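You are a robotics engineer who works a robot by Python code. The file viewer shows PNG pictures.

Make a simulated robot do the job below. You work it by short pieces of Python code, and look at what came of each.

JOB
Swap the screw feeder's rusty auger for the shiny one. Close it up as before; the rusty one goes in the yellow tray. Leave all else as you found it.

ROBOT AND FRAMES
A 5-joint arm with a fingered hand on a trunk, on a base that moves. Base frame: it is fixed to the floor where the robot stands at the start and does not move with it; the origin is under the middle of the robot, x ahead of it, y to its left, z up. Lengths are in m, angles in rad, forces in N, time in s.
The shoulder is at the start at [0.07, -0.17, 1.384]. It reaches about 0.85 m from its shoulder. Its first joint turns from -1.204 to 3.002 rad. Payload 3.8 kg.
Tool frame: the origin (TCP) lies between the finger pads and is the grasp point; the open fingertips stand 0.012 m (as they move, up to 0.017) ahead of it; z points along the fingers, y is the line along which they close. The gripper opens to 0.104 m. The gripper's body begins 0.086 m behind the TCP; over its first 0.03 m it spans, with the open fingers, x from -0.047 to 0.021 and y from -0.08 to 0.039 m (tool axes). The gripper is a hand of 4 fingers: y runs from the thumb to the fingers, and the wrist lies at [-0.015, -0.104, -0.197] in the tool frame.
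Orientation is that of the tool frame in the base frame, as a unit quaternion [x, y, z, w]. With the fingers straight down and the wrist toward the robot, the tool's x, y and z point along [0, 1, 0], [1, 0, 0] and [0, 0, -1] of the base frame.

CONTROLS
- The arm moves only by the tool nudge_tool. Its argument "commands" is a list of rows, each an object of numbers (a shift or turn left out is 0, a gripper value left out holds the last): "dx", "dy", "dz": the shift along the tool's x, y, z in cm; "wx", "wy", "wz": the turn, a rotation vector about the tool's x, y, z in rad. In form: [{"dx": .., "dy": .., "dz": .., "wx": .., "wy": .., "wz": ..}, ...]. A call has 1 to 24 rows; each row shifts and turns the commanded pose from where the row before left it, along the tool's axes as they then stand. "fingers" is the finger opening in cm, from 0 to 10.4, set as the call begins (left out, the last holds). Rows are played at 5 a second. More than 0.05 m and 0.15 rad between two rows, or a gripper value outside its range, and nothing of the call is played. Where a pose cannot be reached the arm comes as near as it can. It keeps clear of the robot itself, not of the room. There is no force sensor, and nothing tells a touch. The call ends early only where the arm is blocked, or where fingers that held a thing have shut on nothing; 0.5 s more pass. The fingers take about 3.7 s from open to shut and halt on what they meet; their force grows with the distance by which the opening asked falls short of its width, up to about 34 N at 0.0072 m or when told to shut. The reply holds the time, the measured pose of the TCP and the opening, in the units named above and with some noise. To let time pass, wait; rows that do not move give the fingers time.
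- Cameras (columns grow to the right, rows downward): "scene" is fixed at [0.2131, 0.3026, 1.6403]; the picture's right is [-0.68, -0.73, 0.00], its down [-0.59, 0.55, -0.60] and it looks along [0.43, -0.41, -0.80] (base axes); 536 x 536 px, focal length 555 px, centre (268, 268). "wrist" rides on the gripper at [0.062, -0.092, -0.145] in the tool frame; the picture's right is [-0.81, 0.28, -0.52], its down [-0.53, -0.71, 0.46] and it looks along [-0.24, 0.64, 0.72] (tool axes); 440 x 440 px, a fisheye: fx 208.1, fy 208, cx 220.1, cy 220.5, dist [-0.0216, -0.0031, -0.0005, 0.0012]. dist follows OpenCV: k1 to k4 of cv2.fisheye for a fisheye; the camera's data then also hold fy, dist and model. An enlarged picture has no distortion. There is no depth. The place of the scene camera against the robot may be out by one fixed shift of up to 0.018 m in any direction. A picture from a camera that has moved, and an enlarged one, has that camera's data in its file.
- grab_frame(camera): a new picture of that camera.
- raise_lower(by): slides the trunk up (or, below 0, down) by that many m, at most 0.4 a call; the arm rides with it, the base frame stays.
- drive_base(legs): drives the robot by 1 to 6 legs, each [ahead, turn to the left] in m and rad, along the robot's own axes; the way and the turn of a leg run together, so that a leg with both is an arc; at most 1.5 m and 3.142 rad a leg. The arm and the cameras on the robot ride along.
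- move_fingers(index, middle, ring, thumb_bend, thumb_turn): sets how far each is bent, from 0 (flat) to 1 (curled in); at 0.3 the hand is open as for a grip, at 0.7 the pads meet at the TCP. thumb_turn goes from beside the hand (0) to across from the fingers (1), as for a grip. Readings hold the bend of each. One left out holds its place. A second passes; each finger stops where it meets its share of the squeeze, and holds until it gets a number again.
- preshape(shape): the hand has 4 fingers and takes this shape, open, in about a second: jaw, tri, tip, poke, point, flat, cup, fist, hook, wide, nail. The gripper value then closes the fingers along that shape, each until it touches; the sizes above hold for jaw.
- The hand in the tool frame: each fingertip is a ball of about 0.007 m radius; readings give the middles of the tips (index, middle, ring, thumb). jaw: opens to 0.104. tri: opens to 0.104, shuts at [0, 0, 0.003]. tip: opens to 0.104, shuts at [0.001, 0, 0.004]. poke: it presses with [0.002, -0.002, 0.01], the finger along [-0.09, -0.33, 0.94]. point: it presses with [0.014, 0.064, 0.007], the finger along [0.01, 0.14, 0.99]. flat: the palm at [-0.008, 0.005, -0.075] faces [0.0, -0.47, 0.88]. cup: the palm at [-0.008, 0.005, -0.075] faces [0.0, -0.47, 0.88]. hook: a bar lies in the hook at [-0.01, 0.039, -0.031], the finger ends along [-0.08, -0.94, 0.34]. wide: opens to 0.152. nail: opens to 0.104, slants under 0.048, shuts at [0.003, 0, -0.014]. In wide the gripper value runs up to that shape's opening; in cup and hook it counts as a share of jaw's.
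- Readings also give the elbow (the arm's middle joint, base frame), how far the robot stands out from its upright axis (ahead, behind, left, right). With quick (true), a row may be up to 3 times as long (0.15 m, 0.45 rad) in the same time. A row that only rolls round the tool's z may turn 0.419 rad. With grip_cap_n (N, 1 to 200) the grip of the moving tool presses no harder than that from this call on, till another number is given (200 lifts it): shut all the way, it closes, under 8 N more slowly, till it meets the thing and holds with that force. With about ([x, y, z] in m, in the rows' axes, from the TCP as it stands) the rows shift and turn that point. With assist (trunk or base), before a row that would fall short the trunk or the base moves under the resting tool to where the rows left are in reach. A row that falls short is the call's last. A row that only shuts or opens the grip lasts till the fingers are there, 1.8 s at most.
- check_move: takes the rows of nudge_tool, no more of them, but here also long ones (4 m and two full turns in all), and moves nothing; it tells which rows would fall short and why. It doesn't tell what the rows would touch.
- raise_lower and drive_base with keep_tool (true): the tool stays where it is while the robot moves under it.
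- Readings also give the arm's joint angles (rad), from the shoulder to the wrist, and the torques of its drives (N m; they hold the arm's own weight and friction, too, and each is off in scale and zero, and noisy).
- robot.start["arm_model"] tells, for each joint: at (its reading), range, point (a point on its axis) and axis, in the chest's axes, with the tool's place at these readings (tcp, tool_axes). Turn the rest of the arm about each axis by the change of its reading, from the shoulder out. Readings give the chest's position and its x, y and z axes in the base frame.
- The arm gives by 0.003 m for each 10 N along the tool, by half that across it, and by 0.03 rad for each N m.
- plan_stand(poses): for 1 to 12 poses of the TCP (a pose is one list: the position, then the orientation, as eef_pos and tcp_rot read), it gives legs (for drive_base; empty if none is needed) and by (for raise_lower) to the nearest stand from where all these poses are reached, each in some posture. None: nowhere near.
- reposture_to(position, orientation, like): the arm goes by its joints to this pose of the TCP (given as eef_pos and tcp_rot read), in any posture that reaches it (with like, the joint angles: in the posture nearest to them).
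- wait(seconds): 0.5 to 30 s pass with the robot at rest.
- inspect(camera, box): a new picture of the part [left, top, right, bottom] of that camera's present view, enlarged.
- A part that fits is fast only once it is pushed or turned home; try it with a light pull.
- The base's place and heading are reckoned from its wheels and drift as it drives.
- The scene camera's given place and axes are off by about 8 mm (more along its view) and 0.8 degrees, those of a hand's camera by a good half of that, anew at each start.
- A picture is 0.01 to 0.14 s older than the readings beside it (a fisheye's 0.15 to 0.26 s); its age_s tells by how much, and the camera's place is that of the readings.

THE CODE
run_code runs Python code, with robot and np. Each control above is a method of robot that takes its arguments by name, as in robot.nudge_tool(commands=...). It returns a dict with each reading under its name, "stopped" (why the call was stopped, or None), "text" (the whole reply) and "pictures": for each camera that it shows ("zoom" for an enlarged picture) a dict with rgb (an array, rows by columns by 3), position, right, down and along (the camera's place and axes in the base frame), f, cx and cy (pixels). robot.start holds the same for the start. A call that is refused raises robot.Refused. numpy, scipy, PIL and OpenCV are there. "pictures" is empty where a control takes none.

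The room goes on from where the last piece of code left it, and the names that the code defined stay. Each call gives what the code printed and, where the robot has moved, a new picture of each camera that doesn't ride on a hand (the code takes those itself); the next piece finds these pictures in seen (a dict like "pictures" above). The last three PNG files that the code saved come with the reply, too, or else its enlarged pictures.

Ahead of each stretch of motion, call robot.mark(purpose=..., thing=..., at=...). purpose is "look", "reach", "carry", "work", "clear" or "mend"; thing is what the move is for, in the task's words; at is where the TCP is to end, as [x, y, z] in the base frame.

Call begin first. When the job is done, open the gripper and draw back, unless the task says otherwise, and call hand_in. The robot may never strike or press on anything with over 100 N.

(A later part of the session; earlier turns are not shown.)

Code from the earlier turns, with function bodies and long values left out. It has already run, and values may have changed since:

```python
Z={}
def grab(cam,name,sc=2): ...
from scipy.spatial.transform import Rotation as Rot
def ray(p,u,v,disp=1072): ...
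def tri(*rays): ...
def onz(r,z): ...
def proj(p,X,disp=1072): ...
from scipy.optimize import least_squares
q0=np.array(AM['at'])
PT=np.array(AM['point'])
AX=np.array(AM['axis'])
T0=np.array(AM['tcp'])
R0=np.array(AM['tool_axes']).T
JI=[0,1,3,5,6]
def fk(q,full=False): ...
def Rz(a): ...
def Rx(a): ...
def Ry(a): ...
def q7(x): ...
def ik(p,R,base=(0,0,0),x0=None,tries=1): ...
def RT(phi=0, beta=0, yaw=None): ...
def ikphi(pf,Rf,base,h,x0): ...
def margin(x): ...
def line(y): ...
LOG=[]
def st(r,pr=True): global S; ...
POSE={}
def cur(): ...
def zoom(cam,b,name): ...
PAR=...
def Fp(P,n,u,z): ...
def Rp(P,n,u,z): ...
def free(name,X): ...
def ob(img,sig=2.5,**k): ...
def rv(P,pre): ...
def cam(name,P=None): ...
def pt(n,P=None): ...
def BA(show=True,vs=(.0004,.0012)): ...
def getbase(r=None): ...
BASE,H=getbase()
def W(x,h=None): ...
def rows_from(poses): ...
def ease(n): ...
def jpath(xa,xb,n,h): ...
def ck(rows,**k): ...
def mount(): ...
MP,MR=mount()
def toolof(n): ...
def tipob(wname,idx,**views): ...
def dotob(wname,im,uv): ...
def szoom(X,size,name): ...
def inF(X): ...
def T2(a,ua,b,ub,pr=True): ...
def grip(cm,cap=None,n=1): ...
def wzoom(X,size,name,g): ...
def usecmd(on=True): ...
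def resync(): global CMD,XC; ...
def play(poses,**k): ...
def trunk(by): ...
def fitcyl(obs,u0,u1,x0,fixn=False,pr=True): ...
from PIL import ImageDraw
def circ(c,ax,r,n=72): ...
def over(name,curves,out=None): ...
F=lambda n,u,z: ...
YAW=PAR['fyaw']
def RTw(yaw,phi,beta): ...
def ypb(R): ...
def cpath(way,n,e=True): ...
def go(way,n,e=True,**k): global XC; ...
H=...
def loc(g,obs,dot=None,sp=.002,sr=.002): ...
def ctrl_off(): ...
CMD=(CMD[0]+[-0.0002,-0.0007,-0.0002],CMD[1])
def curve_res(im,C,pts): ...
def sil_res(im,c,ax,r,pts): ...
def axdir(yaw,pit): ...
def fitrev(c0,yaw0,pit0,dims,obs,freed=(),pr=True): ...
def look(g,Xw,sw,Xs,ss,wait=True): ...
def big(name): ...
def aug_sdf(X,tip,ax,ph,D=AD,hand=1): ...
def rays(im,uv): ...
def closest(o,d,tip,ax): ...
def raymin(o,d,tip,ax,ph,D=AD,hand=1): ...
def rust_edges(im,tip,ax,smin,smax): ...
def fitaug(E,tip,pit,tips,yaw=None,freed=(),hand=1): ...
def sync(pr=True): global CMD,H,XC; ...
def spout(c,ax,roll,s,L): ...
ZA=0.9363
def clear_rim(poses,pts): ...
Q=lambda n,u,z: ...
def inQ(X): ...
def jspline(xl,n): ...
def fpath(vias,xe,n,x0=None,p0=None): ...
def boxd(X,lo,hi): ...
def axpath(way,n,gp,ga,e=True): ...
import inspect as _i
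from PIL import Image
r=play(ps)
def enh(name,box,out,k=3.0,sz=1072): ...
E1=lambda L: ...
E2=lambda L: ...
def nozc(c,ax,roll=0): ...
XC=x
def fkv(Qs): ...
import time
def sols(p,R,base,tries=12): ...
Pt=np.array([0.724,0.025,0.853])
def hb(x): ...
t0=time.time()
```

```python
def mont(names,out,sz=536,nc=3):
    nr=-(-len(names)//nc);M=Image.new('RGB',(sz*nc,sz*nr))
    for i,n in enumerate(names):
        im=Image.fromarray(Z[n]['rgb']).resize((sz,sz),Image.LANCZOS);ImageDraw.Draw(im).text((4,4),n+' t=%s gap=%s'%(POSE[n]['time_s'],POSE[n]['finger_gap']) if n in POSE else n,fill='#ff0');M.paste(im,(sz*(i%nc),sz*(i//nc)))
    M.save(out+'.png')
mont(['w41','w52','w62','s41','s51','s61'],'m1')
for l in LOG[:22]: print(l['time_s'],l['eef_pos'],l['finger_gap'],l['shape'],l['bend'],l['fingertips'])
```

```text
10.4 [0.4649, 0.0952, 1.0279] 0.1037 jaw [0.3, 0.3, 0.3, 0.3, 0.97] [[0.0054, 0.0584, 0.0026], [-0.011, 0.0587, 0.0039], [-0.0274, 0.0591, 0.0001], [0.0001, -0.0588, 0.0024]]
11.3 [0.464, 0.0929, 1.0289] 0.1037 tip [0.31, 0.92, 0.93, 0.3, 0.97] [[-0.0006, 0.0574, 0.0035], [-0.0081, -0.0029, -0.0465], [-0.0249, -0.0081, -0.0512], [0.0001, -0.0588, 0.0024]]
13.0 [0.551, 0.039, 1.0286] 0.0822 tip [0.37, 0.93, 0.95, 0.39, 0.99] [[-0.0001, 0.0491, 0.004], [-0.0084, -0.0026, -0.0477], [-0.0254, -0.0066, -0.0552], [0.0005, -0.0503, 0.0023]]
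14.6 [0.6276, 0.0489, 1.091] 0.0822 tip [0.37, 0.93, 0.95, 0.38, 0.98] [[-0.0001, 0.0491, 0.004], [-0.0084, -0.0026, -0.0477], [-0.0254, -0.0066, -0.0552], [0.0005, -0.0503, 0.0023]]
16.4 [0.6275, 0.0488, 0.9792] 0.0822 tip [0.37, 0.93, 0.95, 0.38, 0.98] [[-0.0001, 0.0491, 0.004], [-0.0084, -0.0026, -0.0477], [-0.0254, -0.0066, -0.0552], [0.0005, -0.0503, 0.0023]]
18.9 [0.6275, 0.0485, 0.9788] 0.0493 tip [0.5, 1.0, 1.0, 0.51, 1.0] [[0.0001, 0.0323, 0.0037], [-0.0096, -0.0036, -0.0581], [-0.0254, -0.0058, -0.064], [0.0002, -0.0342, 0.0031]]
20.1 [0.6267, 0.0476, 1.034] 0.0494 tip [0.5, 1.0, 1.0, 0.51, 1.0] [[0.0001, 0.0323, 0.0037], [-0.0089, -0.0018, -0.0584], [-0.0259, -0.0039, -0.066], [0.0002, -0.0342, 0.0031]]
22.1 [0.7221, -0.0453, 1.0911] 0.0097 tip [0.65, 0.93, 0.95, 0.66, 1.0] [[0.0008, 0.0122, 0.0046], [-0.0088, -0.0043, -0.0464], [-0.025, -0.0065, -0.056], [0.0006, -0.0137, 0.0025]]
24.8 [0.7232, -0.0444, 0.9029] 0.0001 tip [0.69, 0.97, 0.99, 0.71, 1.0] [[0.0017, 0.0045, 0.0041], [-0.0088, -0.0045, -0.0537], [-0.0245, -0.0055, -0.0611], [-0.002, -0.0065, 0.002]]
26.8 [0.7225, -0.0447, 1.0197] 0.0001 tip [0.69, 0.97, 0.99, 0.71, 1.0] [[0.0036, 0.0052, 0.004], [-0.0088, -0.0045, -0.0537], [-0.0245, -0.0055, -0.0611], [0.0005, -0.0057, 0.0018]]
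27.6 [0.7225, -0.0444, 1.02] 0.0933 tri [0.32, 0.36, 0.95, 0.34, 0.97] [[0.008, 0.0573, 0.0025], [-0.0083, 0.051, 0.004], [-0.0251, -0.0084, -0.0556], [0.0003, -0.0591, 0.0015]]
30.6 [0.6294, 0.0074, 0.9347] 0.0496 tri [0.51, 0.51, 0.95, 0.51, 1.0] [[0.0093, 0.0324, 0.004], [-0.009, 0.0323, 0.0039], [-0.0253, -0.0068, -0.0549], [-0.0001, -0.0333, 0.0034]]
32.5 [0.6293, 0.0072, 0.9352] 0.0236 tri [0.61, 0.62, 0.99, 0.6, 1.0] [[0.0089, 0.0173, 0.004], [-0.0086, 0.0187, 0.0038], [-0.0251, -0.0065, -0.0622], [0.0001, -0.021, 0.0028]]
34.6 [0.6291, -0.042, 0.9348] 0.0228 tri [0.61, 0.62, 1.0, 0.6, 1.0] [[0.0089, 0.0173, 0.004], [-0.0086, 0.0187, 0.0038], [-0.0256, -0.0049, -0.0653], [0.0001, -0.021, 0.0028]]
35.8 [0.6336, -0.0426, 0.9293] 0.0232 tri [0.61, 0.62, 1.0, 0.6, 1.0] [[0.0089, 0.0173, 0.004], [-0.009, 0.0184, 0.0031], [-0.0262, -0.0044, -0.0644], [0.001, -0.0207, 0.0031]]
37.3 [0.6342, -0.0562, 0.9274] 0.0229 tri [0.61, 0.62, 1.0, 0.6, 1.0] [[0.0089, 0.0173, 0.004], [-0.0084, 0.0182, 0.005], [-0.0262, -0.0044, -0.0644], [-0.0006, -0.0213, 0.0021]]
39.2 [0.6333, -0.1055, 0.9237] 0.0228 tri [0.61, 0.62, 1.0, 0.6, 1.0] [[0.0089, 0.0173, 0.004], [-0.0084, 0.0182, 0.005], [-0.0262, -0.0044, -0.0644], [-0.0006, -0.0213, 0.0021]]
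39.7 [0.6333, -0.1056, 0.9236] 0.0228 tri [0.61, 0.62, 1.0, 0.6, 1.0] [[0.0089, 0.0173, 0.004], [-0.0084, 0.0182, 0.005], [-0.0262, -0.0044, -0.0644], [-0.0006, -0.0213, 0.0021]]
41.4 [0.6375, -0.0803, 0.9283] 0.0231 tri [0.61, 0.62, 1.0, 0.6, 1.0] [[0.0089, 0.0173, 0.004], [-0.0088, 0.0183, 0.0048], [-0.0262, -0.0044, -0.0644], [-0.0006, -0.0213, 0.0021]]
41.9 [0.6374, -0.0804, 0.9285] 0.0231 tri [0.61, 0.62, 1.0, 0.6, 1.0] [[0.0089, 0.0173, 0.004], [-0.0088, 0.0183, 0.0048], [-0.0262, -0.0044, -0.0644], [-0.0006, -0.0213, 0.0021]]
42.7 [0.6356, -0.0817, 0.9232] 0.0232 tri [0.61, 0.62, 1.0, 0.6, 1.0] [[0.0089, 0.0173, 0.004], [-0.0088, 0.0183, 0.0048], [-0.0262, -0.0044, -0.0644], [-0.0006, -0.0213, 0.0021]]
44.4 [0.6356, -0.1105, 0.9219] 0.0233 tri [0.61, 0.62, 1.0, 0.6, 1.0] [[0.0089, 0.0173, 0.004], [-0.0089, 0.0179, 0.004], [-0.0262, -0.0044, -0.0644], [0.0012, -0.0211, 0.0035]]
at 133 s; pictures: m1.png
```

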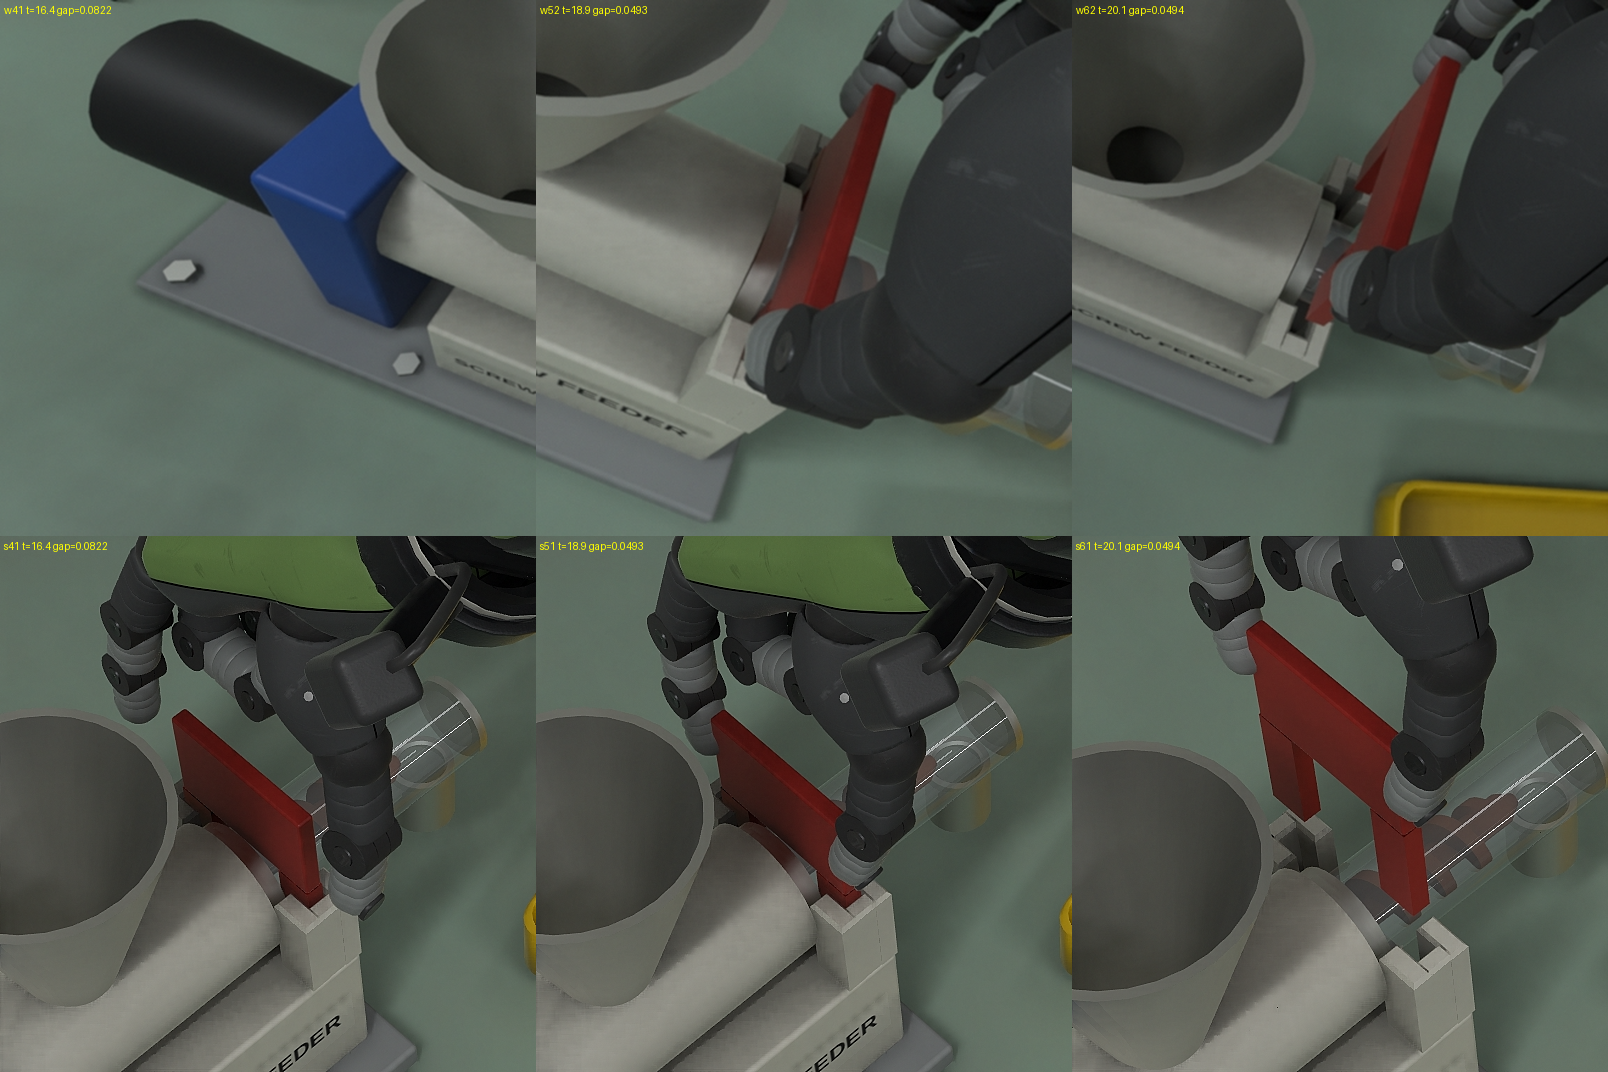

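```python
print('leg foot',onz(ray(cam('s0'),287*2,500*2),0),'leg2',onz(ray(cam('s0'),498*2,262*2),0.0))
Pp=np.array([0.7135,-0.0085,0.845]);Rp=RT(0,0,0.56+np.pi/2)
Pi=F(0.022,0.02,0.972);Ri=RT(0,-(np.pi/2-0.08),YAW+np.pi)
print(Rp.round(2),Ri.round(2))
xp=[x for x in ik(Pp,Rp,(0.1,-0.1,1.1),XC,tries=12)];xi=[x for x in ik(Pi,Ri,(0.1,-0.1,1.1),XC,tries=12)]
print(xp,xi)
sp=max(xp,key=lambda x:x[5]);si=max(xi,key=lambda x:x[5])
for bx in [0.04,0.08,0.12]:
  for by in [-0.25,-0.15,-0.05,0.05,0.15]:
    o=[]
    for th in [0.7,0.85,1.0,1.15,1.3,1.45]:
        a,e=ik(Pp,Rp,(bx,by,th),sp);b,e2=ik(Pi,Ri,(bx,by,th),si)
        o.append(('%.2f/%.2f'%(margin(a),a[5]) if e<1e-4 else '    -    ')+' '+('%.2f/%.2f'%(margin(b),b[5]) if e2<1e-4 else '    -    '))
    print(bx,'%5.2f'%by,' | '.join(o))
Image.open('pics/000_scene.png').resize((1072,1072),Image.LANCZOS).save('t1.png');Image.open('pics/000_wrist.png').resize((880,880),Image.LANCZOS).save('t2.png')
```

```text
leg foot [ 0.4694 -0.0135  0.    ] leg2 [ 0.5238 -1.1756 -0.    ]
[[-0.85 -0.53  0.  ]
 [-0.53  0.85  0.  ]
 [ 0.    0.   -1.  ]] [[ 0.   -1.   -0.03]
 [-0.08 -0.03  1.  ]
 [-1.    0.   -0.08]]
[array([-1.0382,  1.8336,  1.2818,  0.8532,  0.9521,  1.2352])] [array([0.4968, 1.8399, 1.2783, 1.5277, 0.6045, 0.7581]), array([-0.5879,  1.382 ,  1.3101,  1.4464, -0.563 ,  1.2356])]
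0.04 -0.25     -         -     |     -         -     |     -         -     | 0.38/0.99     -     | 0.22/1.13 0.57/1.14 | 0.16/1.19 0.41/1.24
0.04 -0.15     -         -     |     -         -     | 0.34/1.04     -     | 0.19/1.15 0.48/1.15 | 0.12/1.21 0.34/1.24 | 0.09/1.24 0.17/1.28
0.04 -0.05     -         -     | 0.31/1.04     -     | 0.15/1.15 0.34/1.13 | 0.08/1.21 0.23/1.22 | 0.05/1.24 0.09/1.26 | 0.03/1.25     -    
0.04  0.05 0.32/0.99     -     | 0.13/1.14 0.16/1.04 | 0.05/1.19 0.07/1.18 | 0.00/1.22     -     |     -         -     |     -         -    
0.04  0.15 0.12/1.08     -     | 0.02/1.14     -     |     -         -     |     -         -     |     -         -     |     -         -    
0.08 -0.25     -         -     |     -         -     |     -         -     | 0.32/1.10     -     | 0.20/1.19 0.68/1.20 | 0.15/1.24 0.53/1.28
0.08 -0.15     -         -     |     -         -     | 0.28/1.12     -     | 0.16/1.20 0.59/1.21 | 0.10/1.25 0.46/1.28 | 0.07/1.28 0.30/1.32
0.08 -0.05     -         -     | 0.24/1.13     -     | 0.12/1.21 0.45/1.19 | 0.06/1.25 0.35/1.26 | 0.02/1.28 0.22/1.31 | 0.01/1.30 0.05/1.33
0.08  0.05 0.21/1.12     -     | 0.08/1.20 0.28/1.16 | 0.01/1.24 0.19/1.23 |     -     0.08/1.27 |     -         -     |     -         -    
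0.08  0.15 0.05/1.17 0.04/1.07 |     -         -     |     -         -     |     -         -     |     -         -     |     -         -    
0.12 -0.25     -         -     |     -         -     |     -         -     | 0.29/1.14 0.90/1.10 | 0.19/1.22 0.67/1.24 | 0.13/1.27 0.59/1.31
0.12 -0.15     -         -     | 0.22/0.98     -     | 0.25/1.17 0.79/1.12 | 0.14/1.24 0.58/1.24 | 0.08/1.28 0.49/1.31 | 0.06/1.32 0.43/1.35
0.12 -0.05 0.24/1.03     -     | 0.20/1.18 0.63/1.12 | 0.09/1.24 0.51/1.23 | 0.03/1.29 0.40/1.29 | 0.00/1.31 0.34/1.33 |     -     0.19/1.36
0.12  0.05 0.15/1.18 0.43/1.08 | 0.04/1.24 0.38/1.21 |     -     0.30/1.27 |     -     0.20/1.31 |     -     0.08/1.33 |     -         -    
0.12  0.15 0.00/1.22 0.16/1.17 |     -     0.10/1.23 |     -     0.02/1.27 |     -         -     |     -         -     |     -         -
at 133 s; pictures: t1.png, t2.png
```

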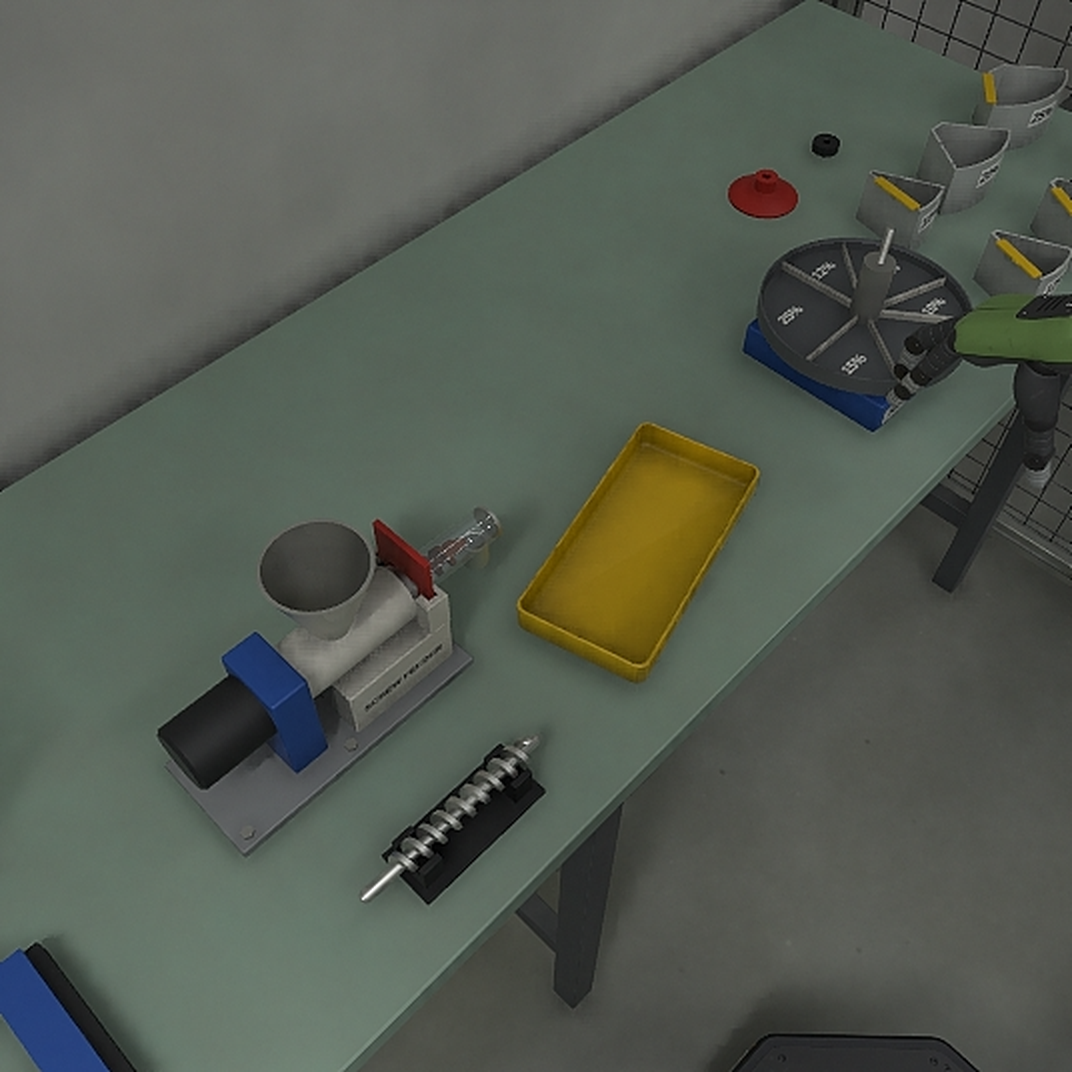

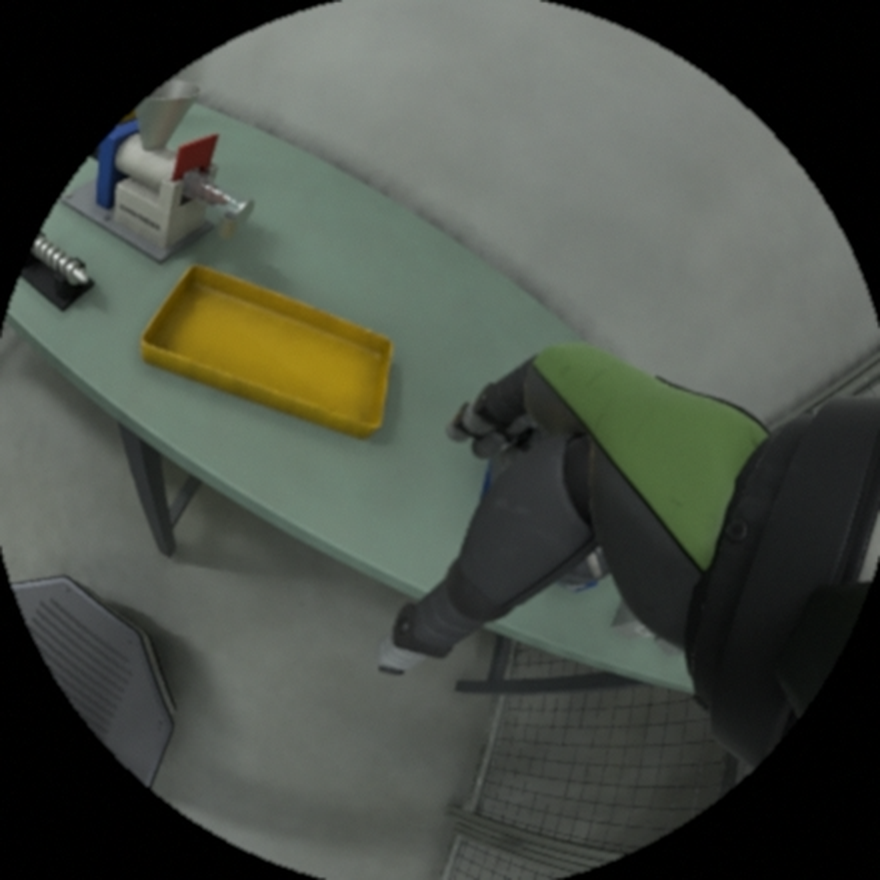

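```python
robot.mark(purpose='clear',thing='nozzle',at=[float(v) for v in CMD[0]+[0,0,0.15]])
trunk(0.15);sync()
zoom('scene',[165,235,255,325],'s461')
w=robot.grab_frame(camera='wrist')['pictures']['wrist'];Z['w460']=w;Image.fromarray(w['rgb']).resize((1072,1072),Image.LANCZOS).save('w460.png')
mont(['w10','w20'],'m1',sz=800,nc=2)
```

```text
t 135.0 stop None p [0.6293, 0.0099, 1.0853] q [0.694, 0.719, 0.045, -0.012] gap 0.0449 
  j [-0.909, 2.227, 0.0, 1.719, 0.0, -0.204, 2.402] tq [11.11, 6.68, -0.09, -2.4, -0.13, -0.43, 0.14] 
  base [0.0149, 0.3129, 0.198] chest [0.0191, 0.3127, 1.3989] bend [0.52, 0.52, 0.95, 0.54, 1.0]
  H 1.4 [-0.852, 0.088] err mm [-0.9 -1.2  0.5] mrad [ 3.3 -1.9 -5.5]
sync dp [-0.2 -0.2 -0.6] dr [-0.6 -0.4 -0.4] H model 1.3997 H 1.4 chest 1.3989 [-0.852, 0.088] res 0.0007
at 135 s; pictures: scene, s461.png, w460.png, m1.png
```

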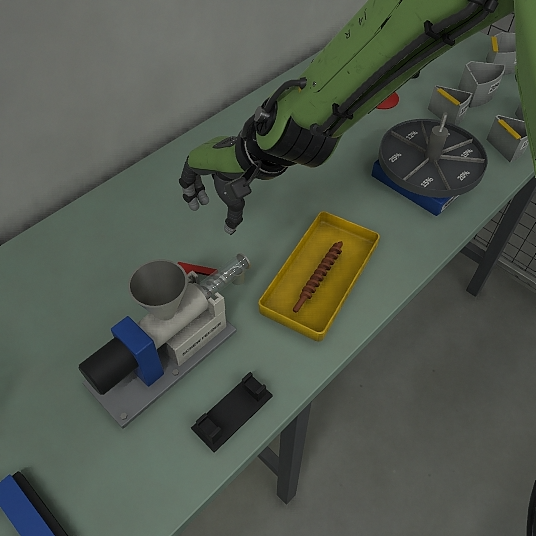

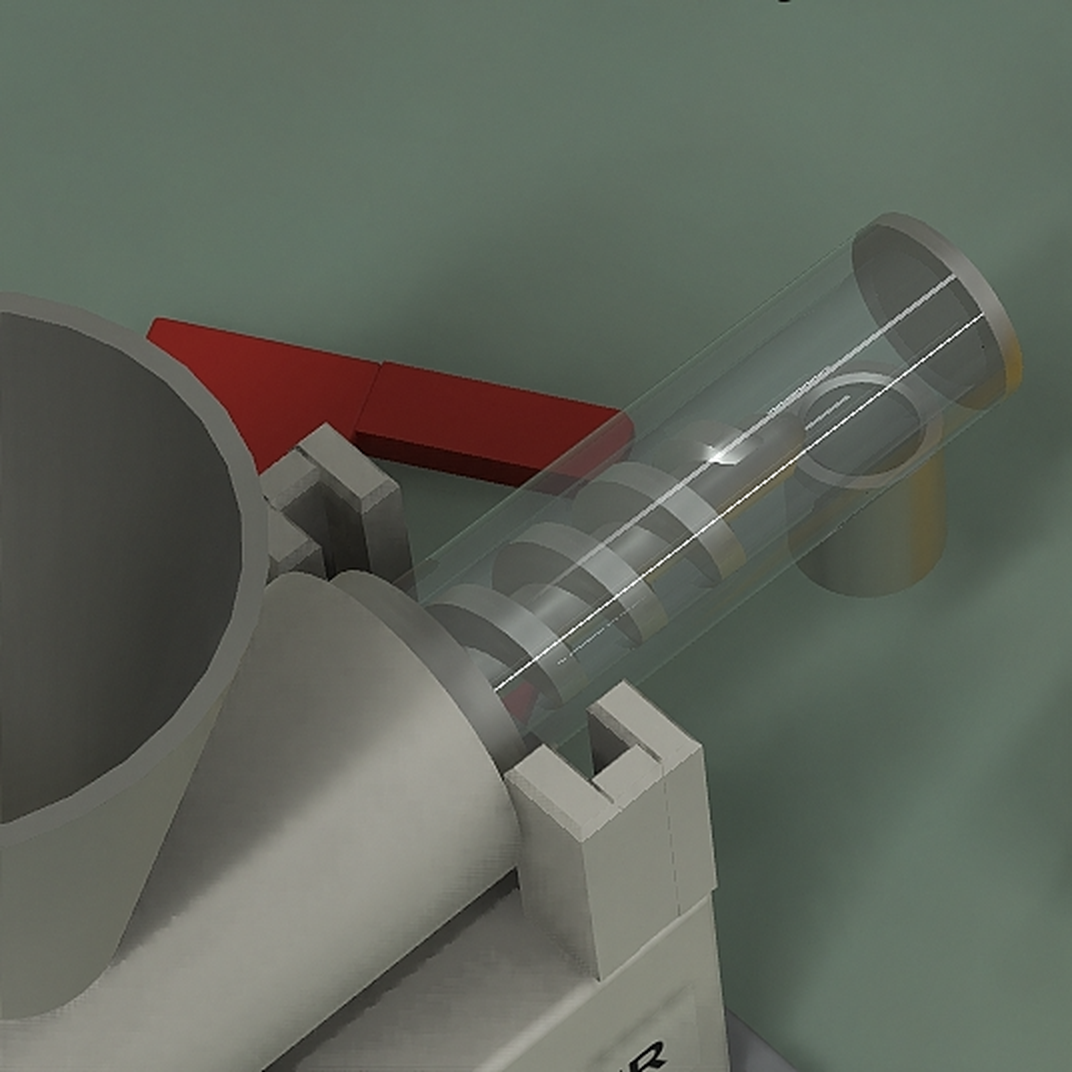

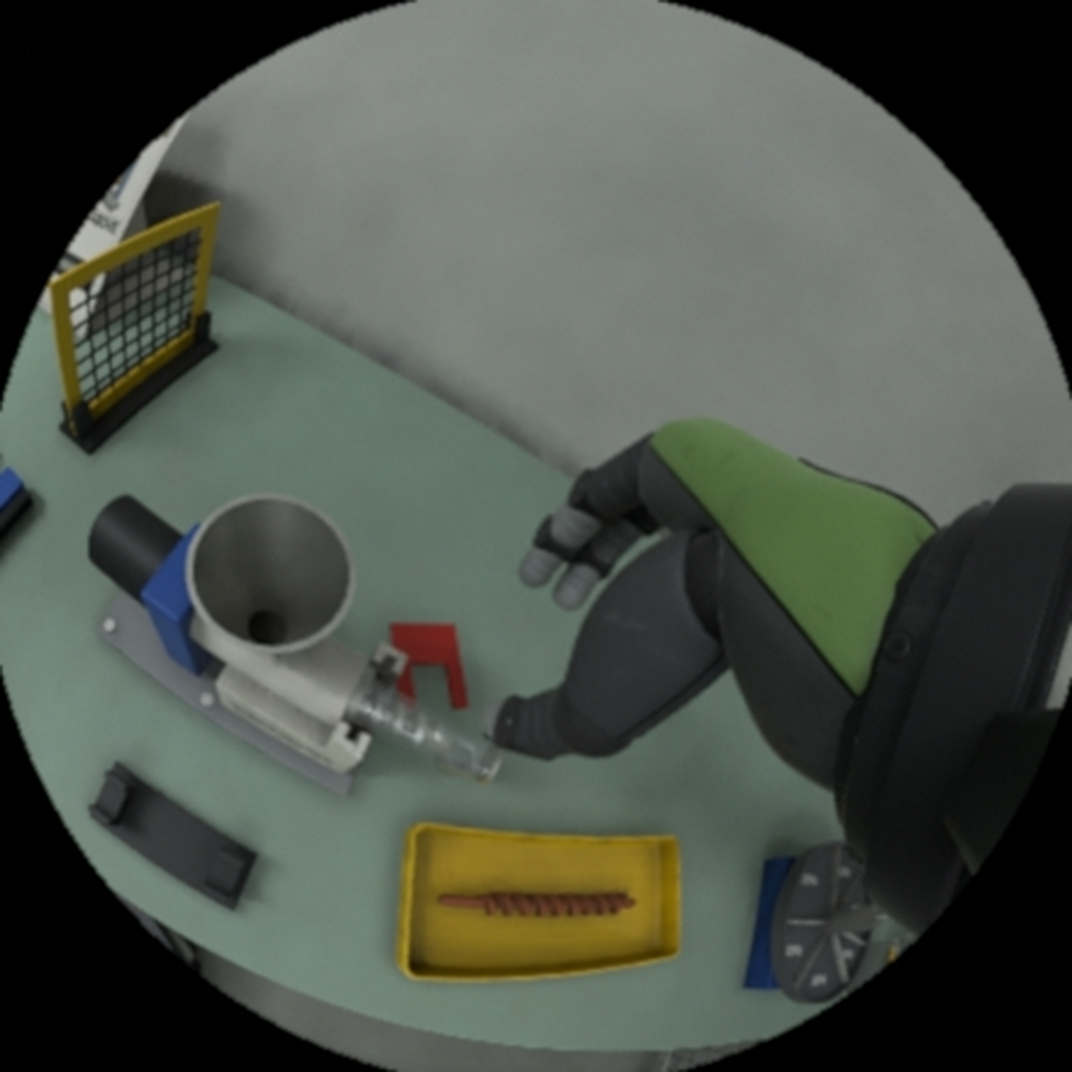

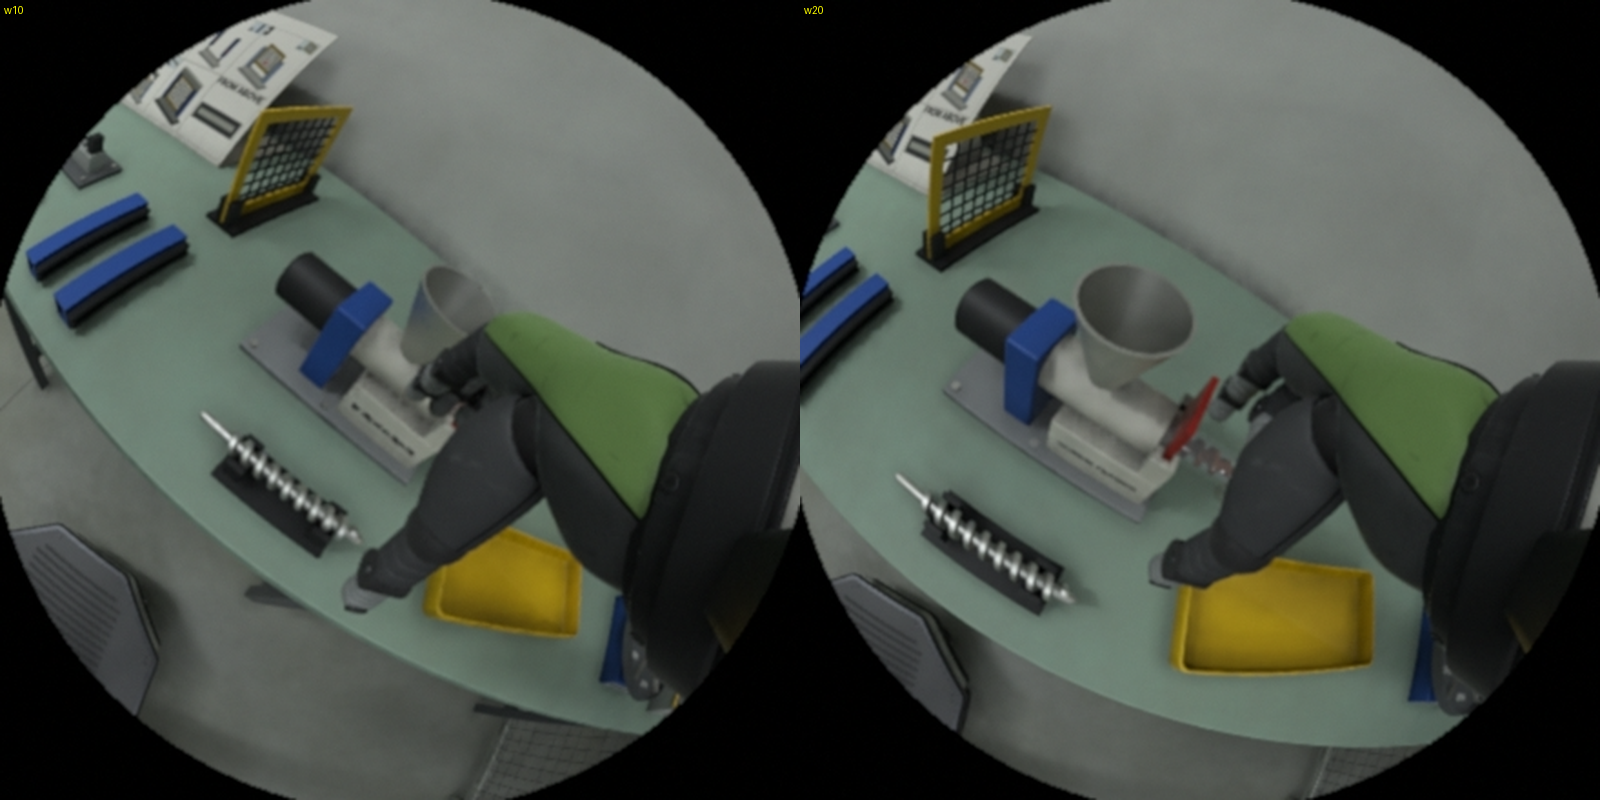

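```python
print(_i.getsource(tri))
print(tri([ray('w10',263*1.34,108*1.34),ray('w460',52,285),ray('w20',131*1.34,137*1.34)]))
print(tri([ray('w10',352*1.34,108*1.34),ray('w460',220,203),ray('w20',250*1.34,106*1.34)]))
print(onz(ray('w10',220*1.34,165*1.34),0.851),onz(ray('w10',90*1.34,175*1.34),0.851))
robot.mark(purpose='reach',thing='red clip',at=[0.7135,-0.0085,0.85])
r=st(robot.preshape(shape='nail'));print(r['fingertips'],r['text'])
wzoom(CMD[0]+CMD[1]@[0,0,-0.02],110,'w471','v47');szoom(CMD[0]+CMD[1]@[0,0,-0.03],100,'s471')
```

```text
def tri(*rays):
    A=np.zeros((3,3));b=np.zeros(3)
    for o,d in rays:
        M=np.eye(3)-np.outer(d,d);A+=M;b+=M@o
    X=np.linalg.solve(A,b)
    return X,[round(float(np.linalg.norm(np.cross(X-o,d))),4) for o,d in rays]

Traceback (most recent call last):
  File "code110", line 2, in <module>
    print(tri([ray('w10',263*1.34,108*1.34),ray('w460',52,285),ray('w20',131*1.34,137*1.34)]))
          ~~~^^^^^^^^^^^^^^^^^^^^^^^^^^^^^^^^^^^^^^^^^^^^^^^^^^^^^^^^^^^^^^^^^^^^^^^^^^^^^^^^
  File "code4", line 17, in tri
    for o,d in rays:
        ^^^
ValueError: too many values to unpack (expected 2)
at 135 s; pictures: none, as the robot has not moved
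```

```python
print(tri(ray('w10',263*1.34,108*1.34),ray('w460',52,285),ray('w20',131*1.34,137*1.34)))
print(tri(ray('w10',352*1.34,108*1.34),ray('w460',220,203),ray('w20',250*1.34,106*1.34)))
print(onz(ray('w10',220*1.34,165*1.34),0.851),onz(ray('w10',90*1.34,175*1.34),0.851))
robot.mark(purpose='reach',thing='red clip',at=[0.7135,-0.0085,0.85])
r=st(robot.preshape(shape='nail'));print(r['fingertips'],r['text'])
```

```text
(array([0.6893, 0.4279, 1.021 ]), [0.0044, 0.0043, 0.0006])
(array([0.8994, 0.4419, 1.0156]), [0.0016, 0.002, 0.002])
[0.7866 0.562  0.851 ] [0.5841 0.657  0.851 ]
t 135.9 stop None p [0.6294, 0.0099, 1.0856] q [0.694, 0.719, 0.044, -0.011] gap 0.1017 
  j [-0.909, 2.229, 0.0, 1.717, 0.0, -0.202, 2.402] tq [10.74, 6.09, 0.26, -2.18, -0.11, -0.49, 0.1] 
  base [0.0149, 0.3129, 0.198] chest [0.0188, 0.3131, 1.3989] bend [0.31, 0.91, 0.95, 0.3, 0.97]
[[0.0004, 0.0556, 0.003], [-0.0091, -0.0041, -0.0443], [-0.0254, -0.0071, -0.0558], [0.0001, -0.0594, 0.0018]] time_s: 135.9
eef_pos: [0.6294, 0.0099, 1.0856]
tcp_rot: [0.694, 0.719, 0.044, -0.011]
finger_gap: 0.1017
shape: nail
bend: [0.31, 0.91, 0.95, 0.3, 0.97]
fingertips: [[0.0004, 0.0556, 0.003], [-0.0091, -0.0041, -0.0443], [-0.0254, -0.0071, -0.0558], [0.0001, -0.0594, 0.0018]]
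joint angles: [-0.909, 2.229, 0.0, 1.717, 0.0, -0.202, 2.402]
joint torques: [10.74, 6.09, 0.26, -2.18, -0.11, -0.49, 0.1]
elbow: [0.3534, -0.0659, 1.5034]
trunk travel left (down, up): [-0.852, 0.088]
robot x, y, heading: [0.0149, 0.3129, 0.198]
stands out: [0.605, 0.272, 0.309, 0.512]
chest position: [0.0188, 0.3131, 1.3989]
chest axes: [[0.98, 0.1992, 0.0], [-0.1992, 0.98, 0.0002], [0.0, -0.0002, 1.0]]
at 136 s; pictures: scene
```

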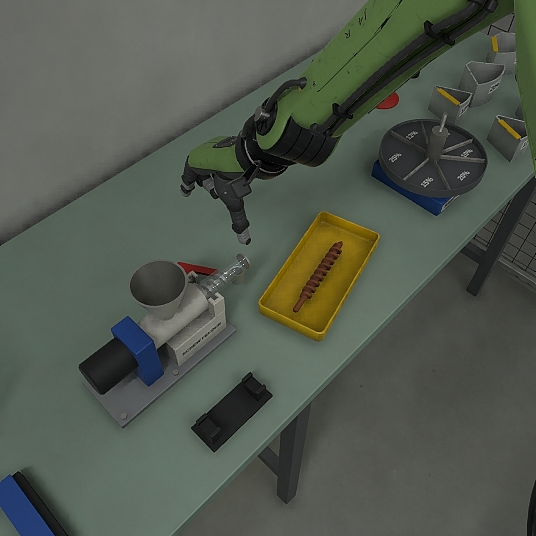

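```python
B2=(0.09,-0.15,1.12)
a,e=ik(Pp,Rp,B2,sp);b,e2=ik(Pi,Ri,B2,si);print(a,e,b,e2)
p1=jpath(XC,a,10,H);p1[0]=CMD;p2=jpath(a,b,14,H)
print(ck(rows_from(p1+p2[1:])))
def pts(x,base):
    t,R,P_=fk(q7(x),True);B=Rz(base[2]);return [ (B@q+[base[0],base[1],x[5]]).round(3) for q in P_+[t]]
print(pts(a,B2));print(pts(b,B2))
print('P1',ik(Pt,RT(0,0,0.56),B2,XC,tries=10))
def drv(b,legs,n=20):
    b=np.array(b,float);T=[b.copy()]
    for d,t in legs:
        for k in range(n):
            b[:2]+=d/n*np.array([np.cos(b[2]+t/n/2),np.sin(b[2]+t/n/2)])*np.sinc(t/n/2/np.pi);b[2]+=t/n;T.append(b.copy())
    return np.array(T)
s=least_squares(lambda v:drv(BASE,[(0,v[0]),(v[1],v[2])])[-1]-B2,[1.8,-0.47,-0.8]);print(s.x,s.fun)
s3=least_squares(lambda v:drv(BASE,[(0,v[0]),(v[1],0),(0,v[2])])[-1]-B2,[1.5,-0.47,-0.6]);print(s3.x,s3.fun)
tl=fk(q7(XC))[0]
for legs in ([(0,s.x[0]),(s.x[1],s.x[2])],[(0,s3.x[0]),(s3.x[1],0),(0,s3.x[2])]):
    print([ (t[:2]+(Rz(t[2])@tl)[:2]).round(2).tolist() for t in drv(BASE,legs,5)])
print(robot.plan_stand(poses=[[float(v) for v in np.r_[p,Rot.from_matrix(R).as_quat()]] for p,R in [(Pp,Rp),(Pi,Ri)]])['text'])
```

```text
[-0.9807  1.9078  1.2684  0.8734  1.0601  1.201 ] 6.835696817317062e-14 [-0.4714  1.4197  1.349   1.3707 -0.4412  1.1964] 1.569979279187377e-13
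every row is in reach
[array([ 0.211, -0.131,  1.201]), array([ 0.273, -0.161,  1.201]), array([ 0.609, -0.202,  1.239]), array([ 0.782, -0.089,  1.042]), array([ 0.764, -0.061,  0.998]), array([ 0.713, -0.009,  0.845])]
[array([ 0.211, -0.131,  1.197]), array([ 0.273, -0.161,  1.197]), array([ 0.576, -0.304,  1.138]), array([ 0.76 , -0.133,  1.003]), array([ 0.725, -0.09 ,  0.999]), array([0.649, 0.06 , 0.972])]
P1 []
[ 2.1231 -0.498  -1.2046] [-0.  0. -0.]
[ 1.5208 -0.4685 -0.6023] [0. 0. 0.]
[[0.63, 0.01], [0.7, 0.29], [0.65, 0.57], [0.49, 0.81], [0.24, 0.96], [-0.04, 0.99], [0.18, 0.91], [0.37, 0.77], [0.53, 0.59], [0.64, 0.38], [0.7, 0.15]]
[[0.63, 0.01], [0.69, 0.21], [0.69, 0.41], [0.63, 0.61], [0.51, 0.78], [0.35, 0.91], [0.37, 0.82], [0.38, 0.72], [0.39, 0.63], [0.41, 0.54], [0.42, 0.44], [0.49, 0.4], [0.55, 0.35], [0.61, 0.29], [0.66, 0.22], [0.7, 0.15]]
legs: None
by: None
at 136 s; pictures: scene
```

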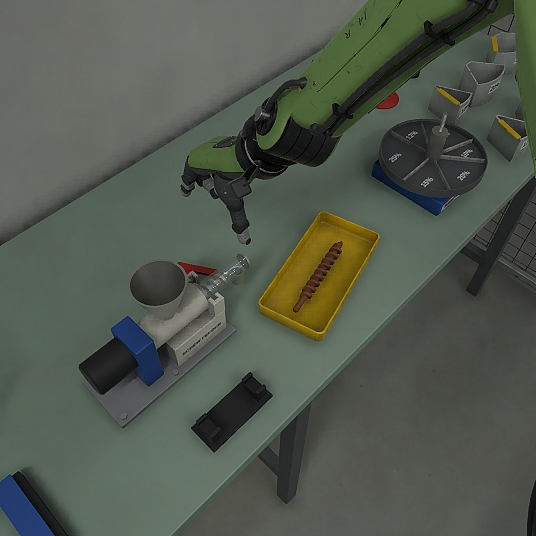

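```python
legs=[(0,s3.x[0]),(s3.x[1],0),(0,s3.x[2])]
sw=np.array([np.r_[t[:2]+(Rz(t[2])@tl)[:2],0.851] for t in drv(BASE,legs,12)])
im=Image.fromarray(Z['w10']['rgb']).resize((1072,1072),Image.LANCZOS);d=ImageDraw.Draw(im)
for dz,col in [(0,'#ff0'),(0.21,'#f0f')]:
    uv=proj(Z['w10'],sw+[0,0,dz]);d.line([tuple(a) for a in uv],fill=col)
im.save('t1.png')
```

```text
at 136 s; pictures: t1.png
```

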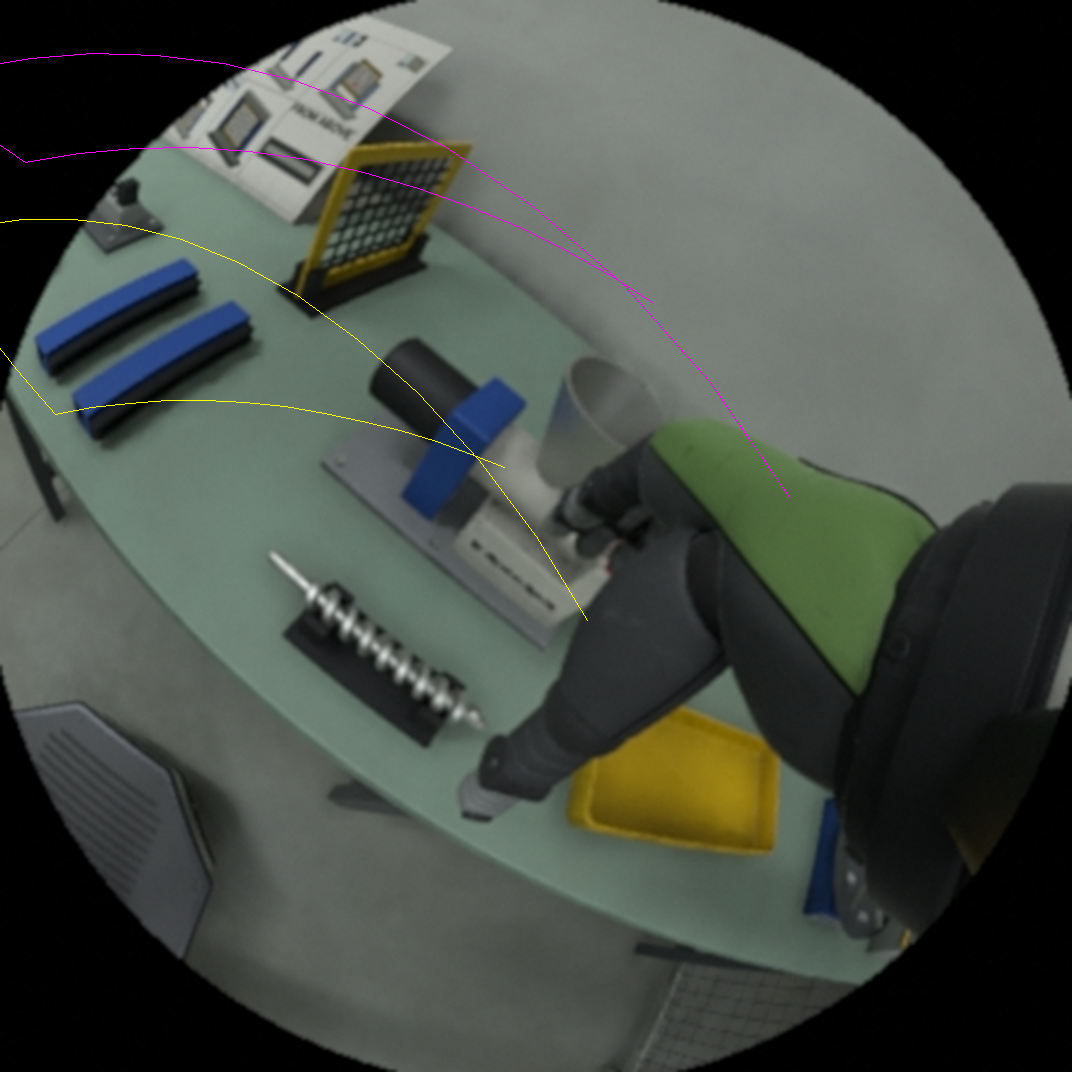

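```python
r=st(robot.drive_base(legs=[[0,0.62]]));print(getbase())
w=robot.grab_frame(camera='wrist')['pictures']['wrist'];Z['w480']=w
im=Image.fromarray(w['rgb']).resize((1072,1072),Image.LANCZOS);d=ImageDraw.Draw(im)
for dz,col in [(0,'#ff0'),(0.21,'#f0f')]:
    uv=proj(w,sw+[0,0,dz]);d.line([tuple(a) for a in uv],fill=col)
im.save('t1.png')
```

```text
t 138.2 stop None p [0.6927, 0.4226, 1.0839] q [0.437, 0.898, 0.038, -0.025] gap 0.1017 
  j [-0.911, 2.229, 0.0, 1.712, 0.0, -0.194, 2.398] tq [11.5, 5.72, 0.29, -2.09, -0.11, -0.52, 0.04] 
  base [0.0178, 0.3156, 0.829] chest [0.0191, 0.3122, 1.3989] bend [0.31, 0.93, 0.95, 0.33, 0.97]
((0.0191, 0.3122, np.float64(0.8237320500867639)), 1.3989)
at 138 s; pictures: scene, t1.png
```

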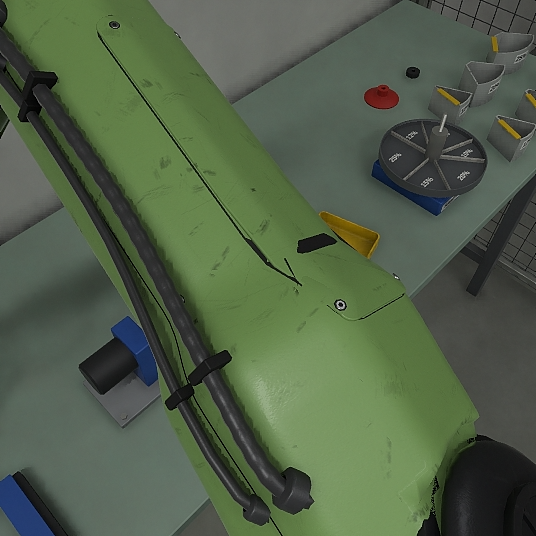

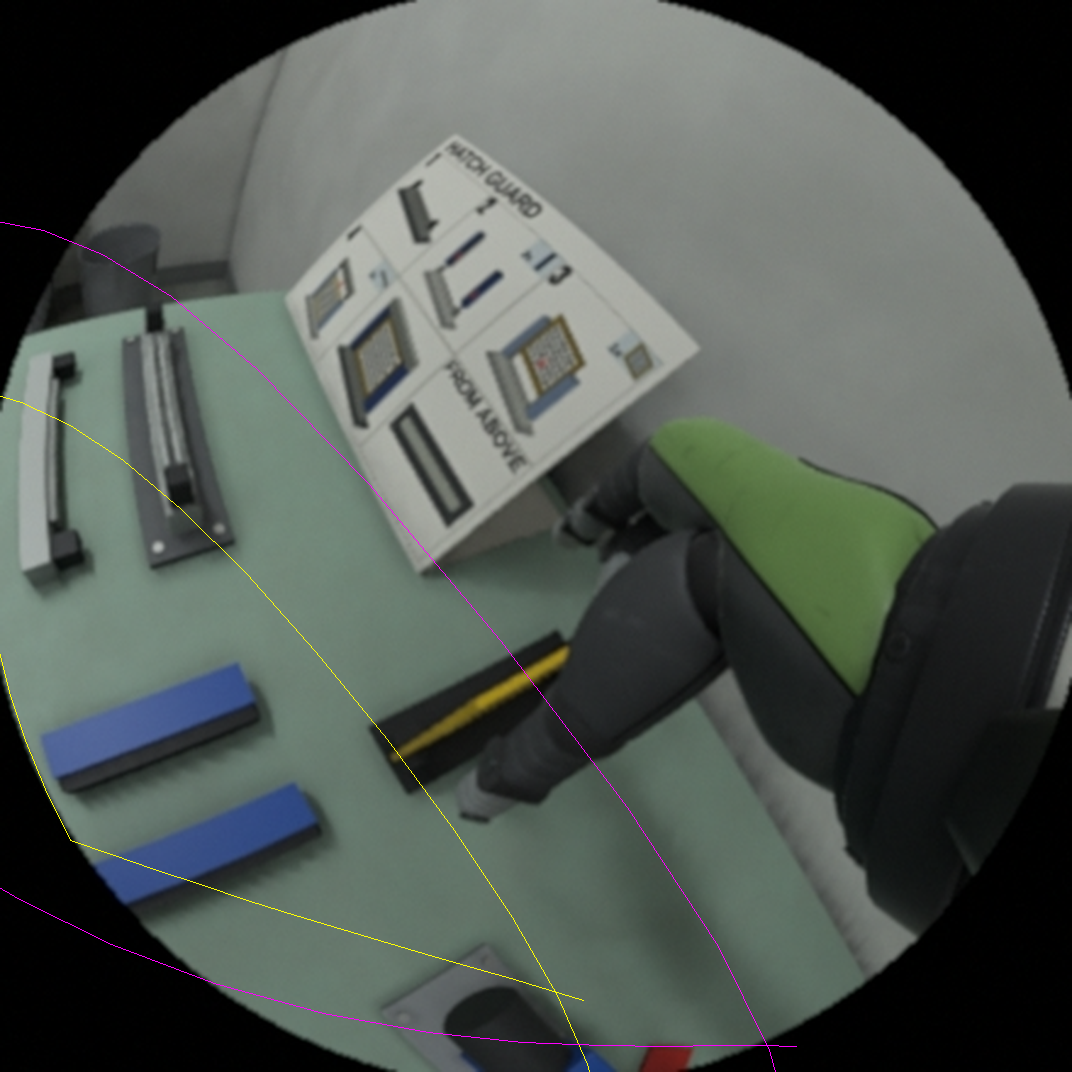

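```python
b0=getbase()[0]
s3=least_squares(lambda v:drv(b0,[(0,v[0]),(v[1],0),(0,v[2])])[-1]-B2,[0.9,-0.47,-0.6]);v=[round(float(a),4) for a in s3.x];print(v)
r=st(robot.drive_base(legs=[[0,v[0]],[v[1],0],[0,v[2]]]));print(getbase(),r['stopped'])
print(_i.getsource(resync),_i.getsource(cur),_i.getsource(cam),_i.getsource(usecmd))
```

```text
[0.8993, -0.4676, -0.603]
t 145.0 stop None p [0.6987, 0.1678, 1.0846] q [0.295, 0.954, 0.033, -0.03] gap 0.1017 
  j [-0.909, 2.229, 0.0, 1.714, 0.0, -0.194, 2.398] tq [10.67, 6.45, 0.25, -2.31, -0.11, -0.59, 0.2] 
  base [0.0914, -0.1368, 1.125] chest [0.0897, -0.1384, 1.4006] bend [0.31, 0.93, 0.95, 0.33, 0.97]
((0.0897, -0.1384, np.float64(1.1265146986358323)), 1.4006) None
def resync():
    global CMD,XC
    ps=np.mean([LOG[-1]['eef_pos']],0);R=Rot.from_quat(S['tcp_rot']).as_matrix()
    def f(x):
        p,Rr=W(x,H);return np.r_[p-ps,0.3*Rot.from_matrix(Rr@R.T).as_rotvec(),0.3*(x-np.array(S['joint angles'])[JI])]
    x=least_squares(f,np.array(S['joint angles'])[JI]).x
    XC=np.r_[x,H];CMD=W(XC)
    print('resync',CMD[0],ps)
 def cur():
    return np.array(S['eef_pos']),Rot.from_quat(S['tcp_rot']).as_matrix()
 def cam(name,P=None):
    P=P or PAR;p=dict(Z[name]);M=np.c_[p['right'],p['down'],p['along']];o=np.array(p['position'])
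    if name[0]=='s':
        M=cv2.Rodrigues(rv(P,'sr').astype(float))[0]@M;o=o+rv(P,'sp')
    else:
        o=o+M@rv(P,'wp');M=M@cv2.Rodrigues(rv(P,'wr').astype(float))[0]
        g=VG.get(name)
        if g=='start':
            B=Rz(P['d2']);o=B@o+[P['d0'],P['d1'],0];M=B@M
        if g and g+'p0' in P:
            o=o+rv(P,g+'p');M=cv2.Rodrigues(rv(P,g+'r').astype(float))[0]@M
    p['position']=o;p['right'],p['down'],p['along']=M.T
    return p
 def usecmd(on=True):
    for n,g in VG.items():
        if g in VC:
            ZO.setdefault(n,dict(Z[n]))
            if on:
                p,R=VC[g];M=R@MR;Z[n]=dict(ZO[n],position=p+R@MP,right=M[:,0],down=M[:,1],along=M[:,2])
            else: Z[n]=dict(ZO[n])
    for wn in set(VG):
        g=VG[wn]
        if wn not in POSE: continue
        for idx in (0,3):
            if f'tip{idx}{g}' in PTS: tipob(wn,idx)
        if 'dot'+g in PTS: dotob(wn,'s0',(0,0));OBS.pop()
at 145 s; pictures: scene
```

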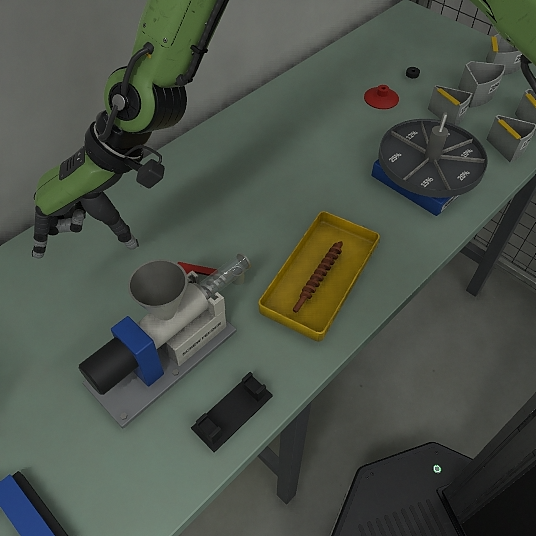

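```python
BASE1=BASE
g=robot.grab_frame(camera='wrist');print([k for k in g])
BASE=getbase()[0];resync();sync()
Z['w490']=g['pictures']['wrist'];Image.fromarray(Z['w490']['rgb']).resize((1072,1072),Image.LANCZOS).save('w490.png')
szoom(CMD[0]+CMD[1]@[0.02,-0.03,-0.05],150,'s491')
print(proj(cam('s491'),CMD[0]+CMD[1]@MP+CMD[1]@MR@rv(PAR,'dot')),proj(cam('s491'),CMD[0]+np.array(S['fingertips'])@CMD[1].T))
```

```text
['stopped', 'text', 'taken', 'pictures']
resync [0.6982 0.1679 1.0849] [0.6987 0.1678 1.0846]
sync dp [ 0.3  0.1 -0.9] dr [-0.9  0.3  0.7] H model 1.3991 H 1.4 chest 1.4006 [-0.852, 0.088] res 0.0006
[[829.8179 235.219 ]] [[103.0451 712.6765]
 [386.1851 443.8132]
 [400.8223 340.1343]
 [757.45   643.5758]]
at 145 s; pictures: scene, w490.png, s491.png
```

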